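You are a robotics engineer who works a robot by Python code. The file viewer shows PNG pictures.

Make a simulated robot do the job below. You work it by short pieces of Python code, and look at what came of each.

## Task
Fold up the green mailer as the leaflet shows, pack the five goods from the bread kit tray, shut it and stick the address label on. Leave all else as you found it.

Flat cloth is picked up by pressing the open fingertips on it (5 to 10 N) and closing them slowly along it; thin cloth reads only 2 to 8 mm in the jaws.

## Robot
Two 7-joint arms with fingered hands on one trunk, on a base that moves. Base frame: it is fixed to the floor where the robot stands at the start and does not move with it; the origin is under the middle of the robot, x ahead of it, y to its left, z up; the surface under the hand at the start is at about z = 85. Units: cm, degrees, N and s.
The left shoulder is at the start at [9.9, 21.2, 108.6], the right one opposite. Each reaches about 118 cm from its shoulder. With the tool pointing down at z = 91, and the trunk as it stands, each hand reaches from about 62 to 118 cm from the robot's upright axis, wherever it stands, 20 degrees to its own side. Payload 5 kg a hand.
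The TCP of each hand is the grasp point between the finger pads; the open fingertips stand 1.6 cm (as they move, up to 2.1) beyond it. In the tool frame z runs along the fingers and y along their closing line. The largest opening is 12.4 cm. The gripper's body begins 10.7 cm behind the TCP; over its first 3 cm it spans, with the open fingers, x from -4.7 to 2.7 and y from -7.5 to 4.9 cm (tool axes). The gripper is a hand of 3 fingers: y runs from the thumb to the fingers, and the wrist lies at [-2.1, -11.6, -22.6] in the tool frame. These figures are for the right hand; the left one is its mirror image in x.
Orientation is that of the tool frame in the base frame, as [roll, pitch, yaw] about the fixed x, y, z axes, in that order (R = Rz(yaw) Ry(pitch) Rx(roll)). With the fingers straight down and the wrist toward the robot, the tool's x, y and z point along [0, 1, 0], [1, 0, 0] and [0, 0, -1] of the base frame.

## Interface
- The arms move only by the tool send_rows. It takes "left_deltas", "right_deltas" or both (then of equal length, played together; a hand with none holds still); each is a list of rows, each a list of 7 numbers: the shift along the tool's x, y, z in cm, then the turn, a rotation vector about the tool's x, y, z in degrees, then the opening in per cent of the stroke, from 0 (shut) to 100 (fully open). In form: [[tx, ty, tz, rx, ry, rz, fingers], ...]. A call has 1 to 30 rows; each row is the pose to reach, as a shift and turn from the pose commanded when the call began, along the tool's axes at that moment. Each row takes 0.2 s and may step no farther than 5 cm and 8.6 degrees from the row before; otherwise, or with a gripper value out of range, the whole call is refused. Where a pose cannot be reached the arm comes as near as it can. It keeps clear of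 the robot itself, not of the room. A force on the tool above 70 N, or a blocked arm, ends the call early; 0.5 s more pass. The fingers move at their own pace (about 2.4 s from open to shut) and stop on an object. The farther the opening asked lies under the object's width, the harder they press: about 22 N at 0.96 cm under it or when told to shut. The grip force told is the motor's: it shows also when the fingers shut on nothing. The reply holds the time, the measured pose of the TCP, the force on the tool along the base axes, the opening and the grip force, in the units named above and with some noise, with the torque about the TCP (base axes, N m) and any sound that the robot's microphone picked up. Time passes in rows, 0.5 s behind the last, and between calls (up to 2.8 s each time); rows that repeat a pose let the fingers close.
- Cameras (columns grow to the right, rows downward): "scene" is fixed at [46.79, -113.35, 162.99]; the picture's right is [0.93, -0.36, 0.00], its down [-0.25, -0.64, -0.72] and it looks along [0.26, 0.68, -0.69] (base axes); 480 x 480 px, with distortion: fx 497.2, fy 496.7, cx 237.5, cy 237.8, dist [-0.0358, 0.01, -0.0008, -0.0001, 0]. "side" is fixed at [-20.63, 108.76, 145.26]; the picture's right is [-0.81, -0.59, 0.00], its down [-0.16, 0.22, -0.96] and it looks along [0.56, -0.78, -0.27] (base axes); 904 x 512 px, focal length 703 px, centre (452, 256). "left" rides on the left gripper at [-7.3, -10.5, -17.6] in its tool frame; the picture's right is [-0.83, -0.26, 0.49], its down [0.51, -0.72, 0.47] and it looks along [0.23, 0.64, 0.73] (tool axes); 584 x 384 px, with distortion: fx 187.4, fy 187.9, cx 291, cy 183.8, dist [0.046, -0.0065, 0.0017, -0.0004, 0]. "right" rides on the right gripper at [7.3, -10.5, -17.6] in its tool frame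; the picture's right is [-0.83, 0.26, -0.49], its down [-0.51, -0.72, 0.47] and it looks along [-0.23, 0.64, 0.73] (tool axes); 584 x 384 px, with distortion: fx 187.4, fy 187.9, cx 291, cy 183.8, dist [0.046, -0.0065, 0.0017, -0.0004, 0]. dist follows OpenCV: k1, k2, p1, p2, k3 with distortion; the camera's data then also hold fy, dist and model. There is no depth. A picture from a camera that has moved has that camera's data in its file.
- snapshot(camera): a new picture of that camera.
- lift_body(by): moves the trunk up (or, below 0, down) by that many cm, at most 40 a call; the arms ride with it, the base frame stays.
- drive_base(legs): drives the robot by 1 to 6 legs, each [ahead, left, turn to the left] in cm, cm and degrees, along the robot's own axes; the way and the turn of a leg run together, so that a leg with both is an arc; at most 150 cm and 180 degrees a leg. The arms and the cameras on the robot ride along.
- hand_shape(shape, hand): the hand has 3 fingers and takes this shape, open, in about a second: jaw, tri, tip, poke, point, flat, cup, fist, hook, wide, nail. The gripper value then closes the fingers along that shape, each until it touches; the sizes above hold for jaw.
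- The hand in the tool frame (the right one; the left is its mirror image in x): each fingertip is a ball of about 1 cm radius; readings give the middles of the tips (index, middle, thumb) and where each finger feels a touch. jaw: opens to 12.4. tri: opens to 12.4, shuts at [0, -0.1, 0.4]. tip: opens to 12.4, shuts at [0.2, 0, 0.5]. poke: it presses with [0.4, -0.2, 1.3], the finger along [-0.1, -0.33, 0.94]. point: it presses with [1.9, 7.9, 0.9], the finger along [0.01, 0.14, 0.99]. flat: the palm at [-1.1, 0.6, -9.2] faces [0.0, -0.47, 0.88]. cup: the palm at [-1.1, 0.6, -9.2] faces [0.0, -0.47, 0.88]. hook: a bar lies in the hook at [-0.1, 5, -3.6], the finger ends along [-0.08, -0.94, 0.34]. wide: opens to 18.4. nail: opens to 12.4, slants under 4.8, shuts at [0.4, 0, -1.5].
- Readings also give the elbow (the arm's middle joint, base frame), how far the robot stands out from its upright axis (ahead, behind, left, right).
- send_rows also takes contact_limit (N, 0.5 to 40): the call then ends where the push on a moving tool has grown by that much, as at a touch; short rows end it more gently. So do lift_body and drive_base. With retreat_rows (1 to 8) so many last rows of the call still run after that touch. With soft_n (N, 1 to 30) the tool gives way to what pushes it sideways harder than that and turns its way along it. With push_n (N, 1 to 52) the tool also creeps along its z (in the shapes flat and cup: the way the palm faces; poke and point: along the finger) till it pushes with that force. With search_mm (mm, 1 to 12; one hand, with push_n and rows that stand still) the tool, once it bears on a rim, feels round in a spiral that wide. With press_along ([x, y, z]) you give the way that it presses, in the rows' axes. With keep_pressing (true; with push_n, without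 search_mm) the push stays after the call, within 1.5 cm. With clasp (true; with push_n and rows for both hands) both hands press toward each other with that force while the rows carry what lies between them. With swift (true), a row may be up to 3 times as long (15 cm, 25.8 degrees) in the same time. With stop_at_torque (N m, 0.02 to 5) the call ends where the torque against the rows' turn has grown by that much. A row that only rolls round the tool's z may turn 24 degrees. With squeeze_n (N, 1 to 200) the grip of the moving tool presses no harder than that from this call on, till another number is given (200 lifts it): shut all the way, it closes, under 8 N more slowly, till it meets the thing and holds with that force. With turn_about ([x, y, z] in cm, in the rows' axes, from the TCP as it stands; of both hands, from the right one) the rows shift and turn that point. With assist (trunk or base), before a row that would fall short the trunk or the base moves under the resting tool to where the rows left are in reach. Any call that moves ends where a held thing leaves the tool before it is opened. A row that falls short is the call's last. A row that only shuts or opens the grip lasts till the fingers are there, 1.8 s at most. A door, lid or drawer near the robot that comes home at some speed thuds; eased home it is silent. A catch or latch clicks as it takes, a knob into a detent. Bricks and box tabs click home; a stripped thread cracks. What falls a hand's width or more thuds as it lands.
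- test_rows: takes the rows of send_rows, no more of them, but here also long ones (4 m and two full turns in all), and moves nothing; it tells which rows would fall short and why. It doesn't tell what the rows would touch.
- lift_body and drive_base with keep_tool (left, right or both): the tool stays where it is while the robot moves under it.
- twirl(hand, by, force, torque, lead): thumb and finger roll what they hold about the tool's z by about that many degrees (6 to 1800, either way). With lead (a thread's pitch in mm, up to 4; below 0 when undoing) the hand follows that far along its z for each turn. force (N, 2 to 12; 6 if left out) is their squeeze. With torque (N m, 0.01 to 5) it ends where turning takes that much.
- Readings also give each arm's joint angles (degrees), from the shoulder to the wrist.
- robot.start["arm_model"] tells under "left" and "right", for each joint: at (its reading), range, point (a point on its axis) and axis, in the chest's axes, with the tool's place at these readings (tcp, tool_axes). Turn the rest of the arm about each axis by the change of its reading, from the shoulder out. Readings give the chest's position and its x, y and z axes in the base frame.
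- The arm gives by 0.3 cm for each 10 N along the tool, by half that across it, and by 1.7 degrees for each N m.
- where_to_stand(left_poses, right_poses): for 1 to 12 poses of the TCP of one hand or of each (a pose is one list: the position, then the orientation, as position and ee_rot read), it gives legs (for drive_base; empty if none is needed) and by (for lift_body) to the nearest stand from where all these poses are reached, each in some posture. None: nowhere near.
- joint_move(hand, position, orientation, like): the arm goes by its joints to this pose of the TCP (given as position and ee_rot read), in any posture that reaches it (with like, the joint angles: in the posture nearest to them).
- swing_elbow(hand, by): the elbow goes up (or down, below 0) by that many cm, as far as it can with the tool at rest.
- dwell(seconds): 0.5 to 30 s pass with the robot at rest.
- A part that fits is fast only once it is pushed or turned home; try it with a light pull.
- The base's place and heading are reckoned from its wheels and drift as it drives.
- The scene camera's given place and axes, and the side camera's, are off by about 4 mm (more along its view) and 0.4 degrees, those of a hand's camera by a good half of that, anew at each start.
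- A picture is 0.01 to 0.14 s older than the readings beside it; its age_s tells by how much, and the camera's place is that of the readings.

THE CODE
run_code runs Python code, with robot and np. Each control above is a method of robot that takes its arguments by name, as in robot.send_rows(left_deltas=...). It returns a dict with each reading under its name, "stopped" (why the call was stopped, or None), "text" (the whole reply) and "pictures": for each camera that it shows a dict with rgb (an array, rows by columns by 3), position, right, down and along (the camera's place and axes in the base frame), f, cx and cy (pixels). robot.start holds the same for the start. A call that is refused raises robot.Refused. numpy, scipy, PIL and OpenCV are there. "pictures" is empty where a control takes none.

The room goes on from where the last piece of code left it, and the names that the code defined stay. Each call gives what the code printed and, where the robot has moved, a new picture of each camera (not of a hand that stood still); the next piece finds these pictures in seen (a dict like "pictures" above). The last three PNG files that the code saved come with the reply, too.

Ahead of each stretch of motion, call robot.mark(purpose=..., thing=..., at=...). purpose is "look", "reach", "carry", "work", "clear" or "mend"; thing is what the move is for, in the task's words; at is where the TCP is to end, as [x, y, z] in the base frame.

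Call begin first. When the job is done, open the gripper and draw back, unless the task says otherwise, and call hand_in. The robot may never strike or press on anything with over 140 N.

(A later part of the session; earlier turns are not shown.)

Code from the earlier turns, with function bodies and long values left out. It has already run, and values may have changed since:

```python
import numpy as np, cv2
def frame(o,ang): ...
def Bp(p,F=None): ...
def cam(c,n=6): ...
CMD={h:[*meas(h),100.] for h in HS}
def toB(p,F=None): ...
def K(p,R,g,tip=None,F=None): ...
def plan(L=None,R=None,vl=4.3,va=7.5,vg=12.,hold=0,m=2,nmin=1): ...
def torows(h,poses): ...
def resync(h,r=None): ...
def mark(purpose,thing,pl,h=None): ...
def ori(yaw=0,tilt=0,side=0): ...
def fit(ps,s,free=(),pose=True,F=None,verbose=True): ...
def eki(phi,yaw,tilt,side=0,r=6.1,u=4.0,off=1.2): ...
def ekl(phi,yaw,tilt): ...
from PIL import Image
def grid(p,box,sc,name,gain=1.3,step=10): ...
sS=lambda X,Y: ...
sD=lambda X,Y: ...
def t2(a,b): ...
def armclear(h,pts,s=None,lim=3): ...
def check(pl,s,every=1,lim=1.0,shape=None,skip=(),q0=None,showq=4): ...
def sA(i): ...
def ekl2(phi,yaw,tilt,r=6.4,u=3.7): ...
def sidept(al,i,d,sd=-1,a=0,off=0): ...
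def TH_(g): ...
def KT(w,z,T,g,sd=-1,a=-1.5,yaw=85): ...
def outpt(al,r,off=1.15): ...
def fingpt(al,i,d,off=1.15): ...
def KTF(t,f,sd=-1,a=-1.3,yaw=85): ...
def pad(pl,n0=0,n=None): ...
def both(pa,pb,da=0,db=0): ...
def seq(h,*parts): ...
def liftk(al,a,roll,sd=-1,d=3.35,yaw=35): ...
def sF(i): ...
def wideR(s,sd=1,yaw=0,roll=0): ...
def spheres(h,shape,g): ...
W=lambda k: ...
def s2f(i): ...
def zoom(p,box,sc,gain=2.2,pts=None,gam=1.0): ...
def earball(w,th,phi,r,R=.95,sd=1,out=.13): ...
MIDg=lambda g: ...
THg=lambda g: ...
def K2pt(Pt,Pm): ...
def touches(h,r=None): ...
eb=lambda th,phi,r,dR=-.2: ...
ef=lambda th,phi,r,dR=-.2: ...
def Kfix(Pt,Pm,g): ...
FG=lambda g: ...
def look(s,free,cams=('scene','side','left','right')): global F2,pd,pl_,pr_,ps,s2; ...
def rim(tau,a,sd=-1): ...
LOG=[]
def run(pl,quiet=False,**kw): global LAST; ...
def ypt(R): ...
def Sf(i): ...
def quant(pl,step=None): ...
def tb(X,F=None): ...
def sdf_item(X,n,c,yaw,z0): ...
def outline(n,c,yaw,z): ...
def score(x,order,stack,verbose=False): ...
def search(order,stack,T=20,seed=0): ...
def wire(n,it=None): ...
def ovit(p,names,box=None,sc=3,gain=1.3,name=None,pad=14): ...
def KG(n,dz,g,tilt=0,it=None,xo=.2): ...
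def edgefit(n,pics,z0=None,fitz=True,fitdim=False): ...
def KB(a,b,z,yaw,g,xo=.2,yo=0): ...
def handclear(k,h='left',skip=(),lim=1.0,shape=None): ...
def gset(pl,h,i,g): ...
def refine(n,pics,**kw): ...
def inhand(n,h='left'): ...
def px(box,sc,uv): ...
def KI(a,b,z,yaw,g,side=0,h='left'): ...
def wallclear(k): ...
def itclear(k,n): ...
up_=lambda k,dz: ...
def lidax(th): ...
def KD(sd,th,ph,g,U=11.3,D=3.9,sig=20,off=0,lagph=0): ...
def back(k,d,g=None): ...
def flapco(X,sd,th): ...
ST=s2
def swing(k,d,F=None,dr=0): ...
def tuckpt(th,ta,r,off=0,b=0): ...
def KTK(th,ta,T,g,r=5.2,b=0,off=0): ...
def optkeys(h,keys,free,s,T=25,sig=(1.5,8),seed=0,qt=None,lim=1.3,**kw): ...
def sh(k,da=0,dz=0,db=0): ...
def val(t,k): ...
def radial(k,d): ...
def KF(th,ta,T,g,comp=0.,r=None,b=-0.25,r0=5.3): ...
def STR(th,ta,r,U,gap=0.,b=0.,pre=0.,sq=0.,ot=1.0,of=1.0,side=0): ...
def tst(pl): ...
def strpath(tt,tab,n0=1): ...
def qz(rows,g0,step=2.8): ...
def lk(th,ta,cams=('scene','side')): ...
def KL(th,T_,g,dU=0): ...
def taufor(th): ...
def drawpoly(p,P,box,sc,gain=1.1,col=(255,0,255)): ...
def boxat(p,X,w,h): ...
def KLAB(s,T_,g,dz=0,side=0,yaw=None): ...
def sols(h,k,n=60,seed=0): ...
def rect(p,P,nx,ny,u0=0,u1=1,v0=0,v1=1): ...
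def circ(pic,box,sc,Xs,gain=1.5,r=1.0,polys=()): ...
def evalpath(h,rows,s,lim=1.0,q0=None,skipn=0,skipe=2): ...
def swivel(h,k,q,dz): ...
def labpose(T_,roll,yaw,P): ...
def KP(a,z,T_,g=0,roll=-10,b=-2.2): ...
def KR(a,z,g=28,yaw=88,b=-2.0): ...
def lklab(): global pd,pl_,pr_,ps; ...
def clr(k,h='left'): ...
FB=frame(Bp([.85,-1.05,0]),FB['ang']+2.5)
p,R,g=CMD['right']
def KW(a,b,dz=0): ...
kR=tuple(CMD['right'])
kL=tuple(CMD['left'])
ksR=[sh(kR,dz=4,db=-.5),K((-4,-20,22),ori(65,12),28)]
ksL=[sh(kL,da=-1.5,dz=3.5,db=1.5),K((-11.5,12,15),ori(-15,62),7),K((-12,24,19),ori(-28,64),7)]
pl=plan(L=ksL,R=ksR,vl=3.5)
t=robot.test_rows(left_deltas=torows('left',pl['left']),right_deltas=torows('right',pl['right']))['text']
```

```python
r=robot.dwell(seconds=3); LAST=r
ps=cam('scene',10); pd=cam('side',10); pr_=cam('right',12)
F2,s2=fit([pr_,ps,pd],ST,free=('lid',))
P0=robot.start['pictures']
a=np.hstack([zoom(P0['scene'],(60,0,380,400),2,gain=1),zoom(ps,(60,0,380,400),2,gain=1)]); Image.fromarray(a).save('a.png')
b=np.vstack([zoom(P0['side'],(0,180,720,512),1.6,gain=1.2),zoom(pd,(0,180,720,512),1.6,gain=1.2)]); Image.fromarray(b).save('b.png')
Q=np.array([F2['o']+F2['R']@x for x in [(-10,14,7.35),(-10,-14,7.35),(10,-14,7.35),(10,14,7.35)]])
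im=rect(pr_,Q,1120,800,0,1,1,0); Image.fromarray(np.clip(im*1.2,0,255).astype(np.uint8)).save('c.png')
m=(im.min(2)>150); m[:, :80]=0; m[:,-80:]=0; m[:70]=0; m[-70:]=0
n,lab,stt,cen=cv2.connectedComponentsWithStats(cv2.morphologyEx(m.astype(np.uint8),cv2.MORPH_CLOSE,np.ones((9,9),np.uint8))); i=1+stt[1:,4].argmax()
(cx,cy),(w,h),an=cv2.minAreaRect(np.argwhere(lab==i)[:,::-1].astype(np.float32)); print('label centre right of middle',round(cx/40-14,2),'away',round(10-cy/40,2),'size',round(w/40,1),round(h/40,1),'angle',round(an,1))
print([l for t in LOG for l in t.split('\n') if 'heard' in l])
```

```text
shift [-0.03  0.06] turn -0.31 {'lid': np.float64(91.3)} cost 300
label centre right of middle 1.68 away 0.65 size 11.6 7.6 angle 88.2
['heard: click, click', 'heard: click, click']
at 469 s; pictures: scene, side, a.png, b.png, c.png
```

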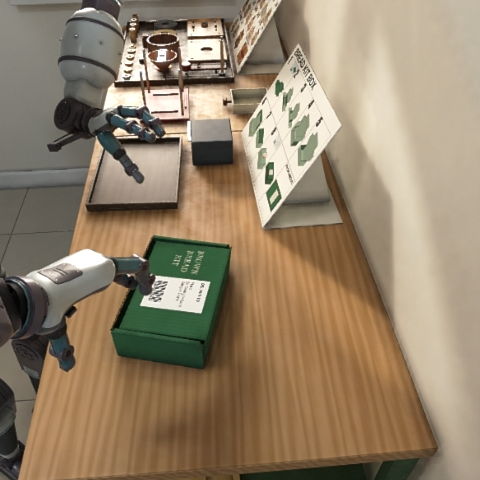

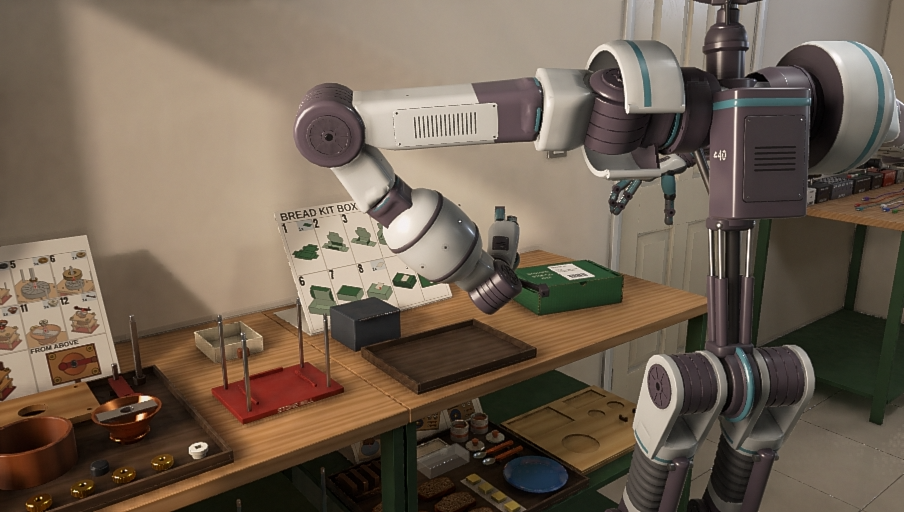

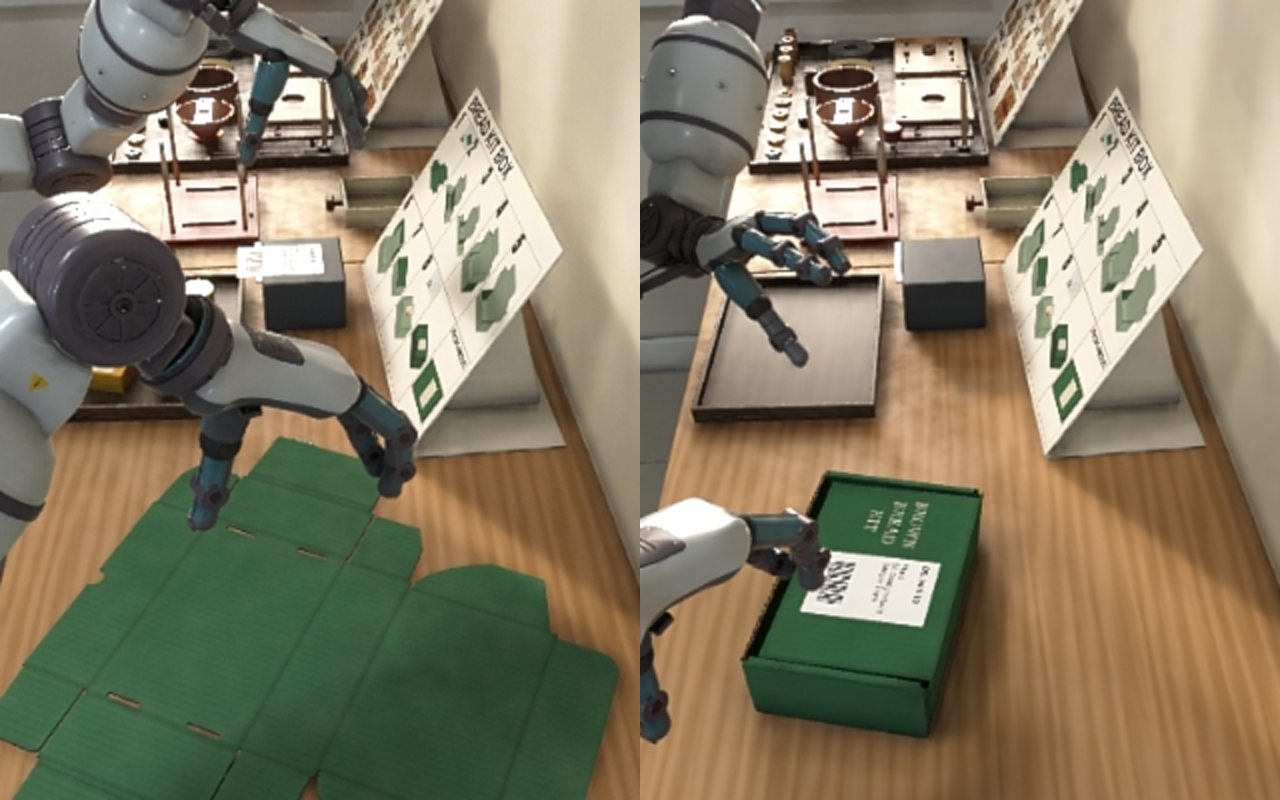

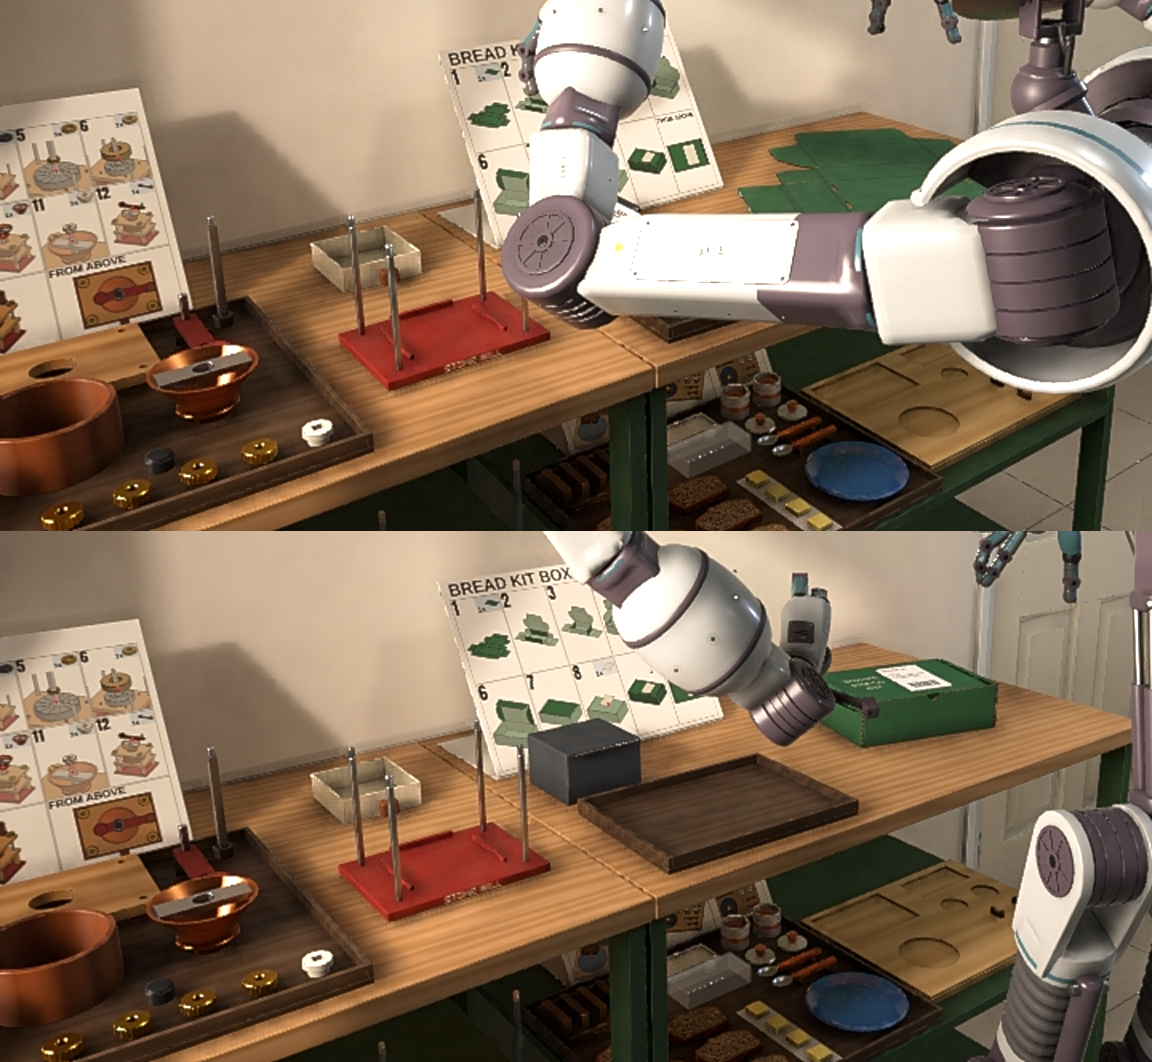

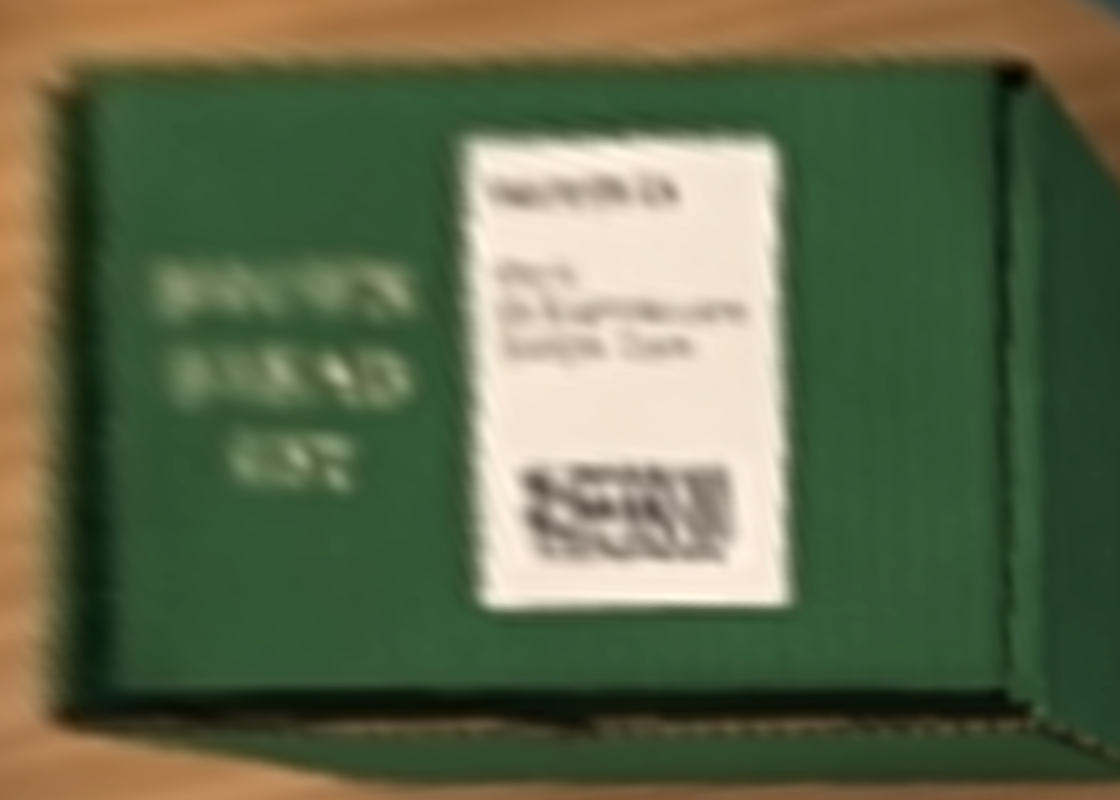

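Request:
hand_in()

```text
Handed in.
```

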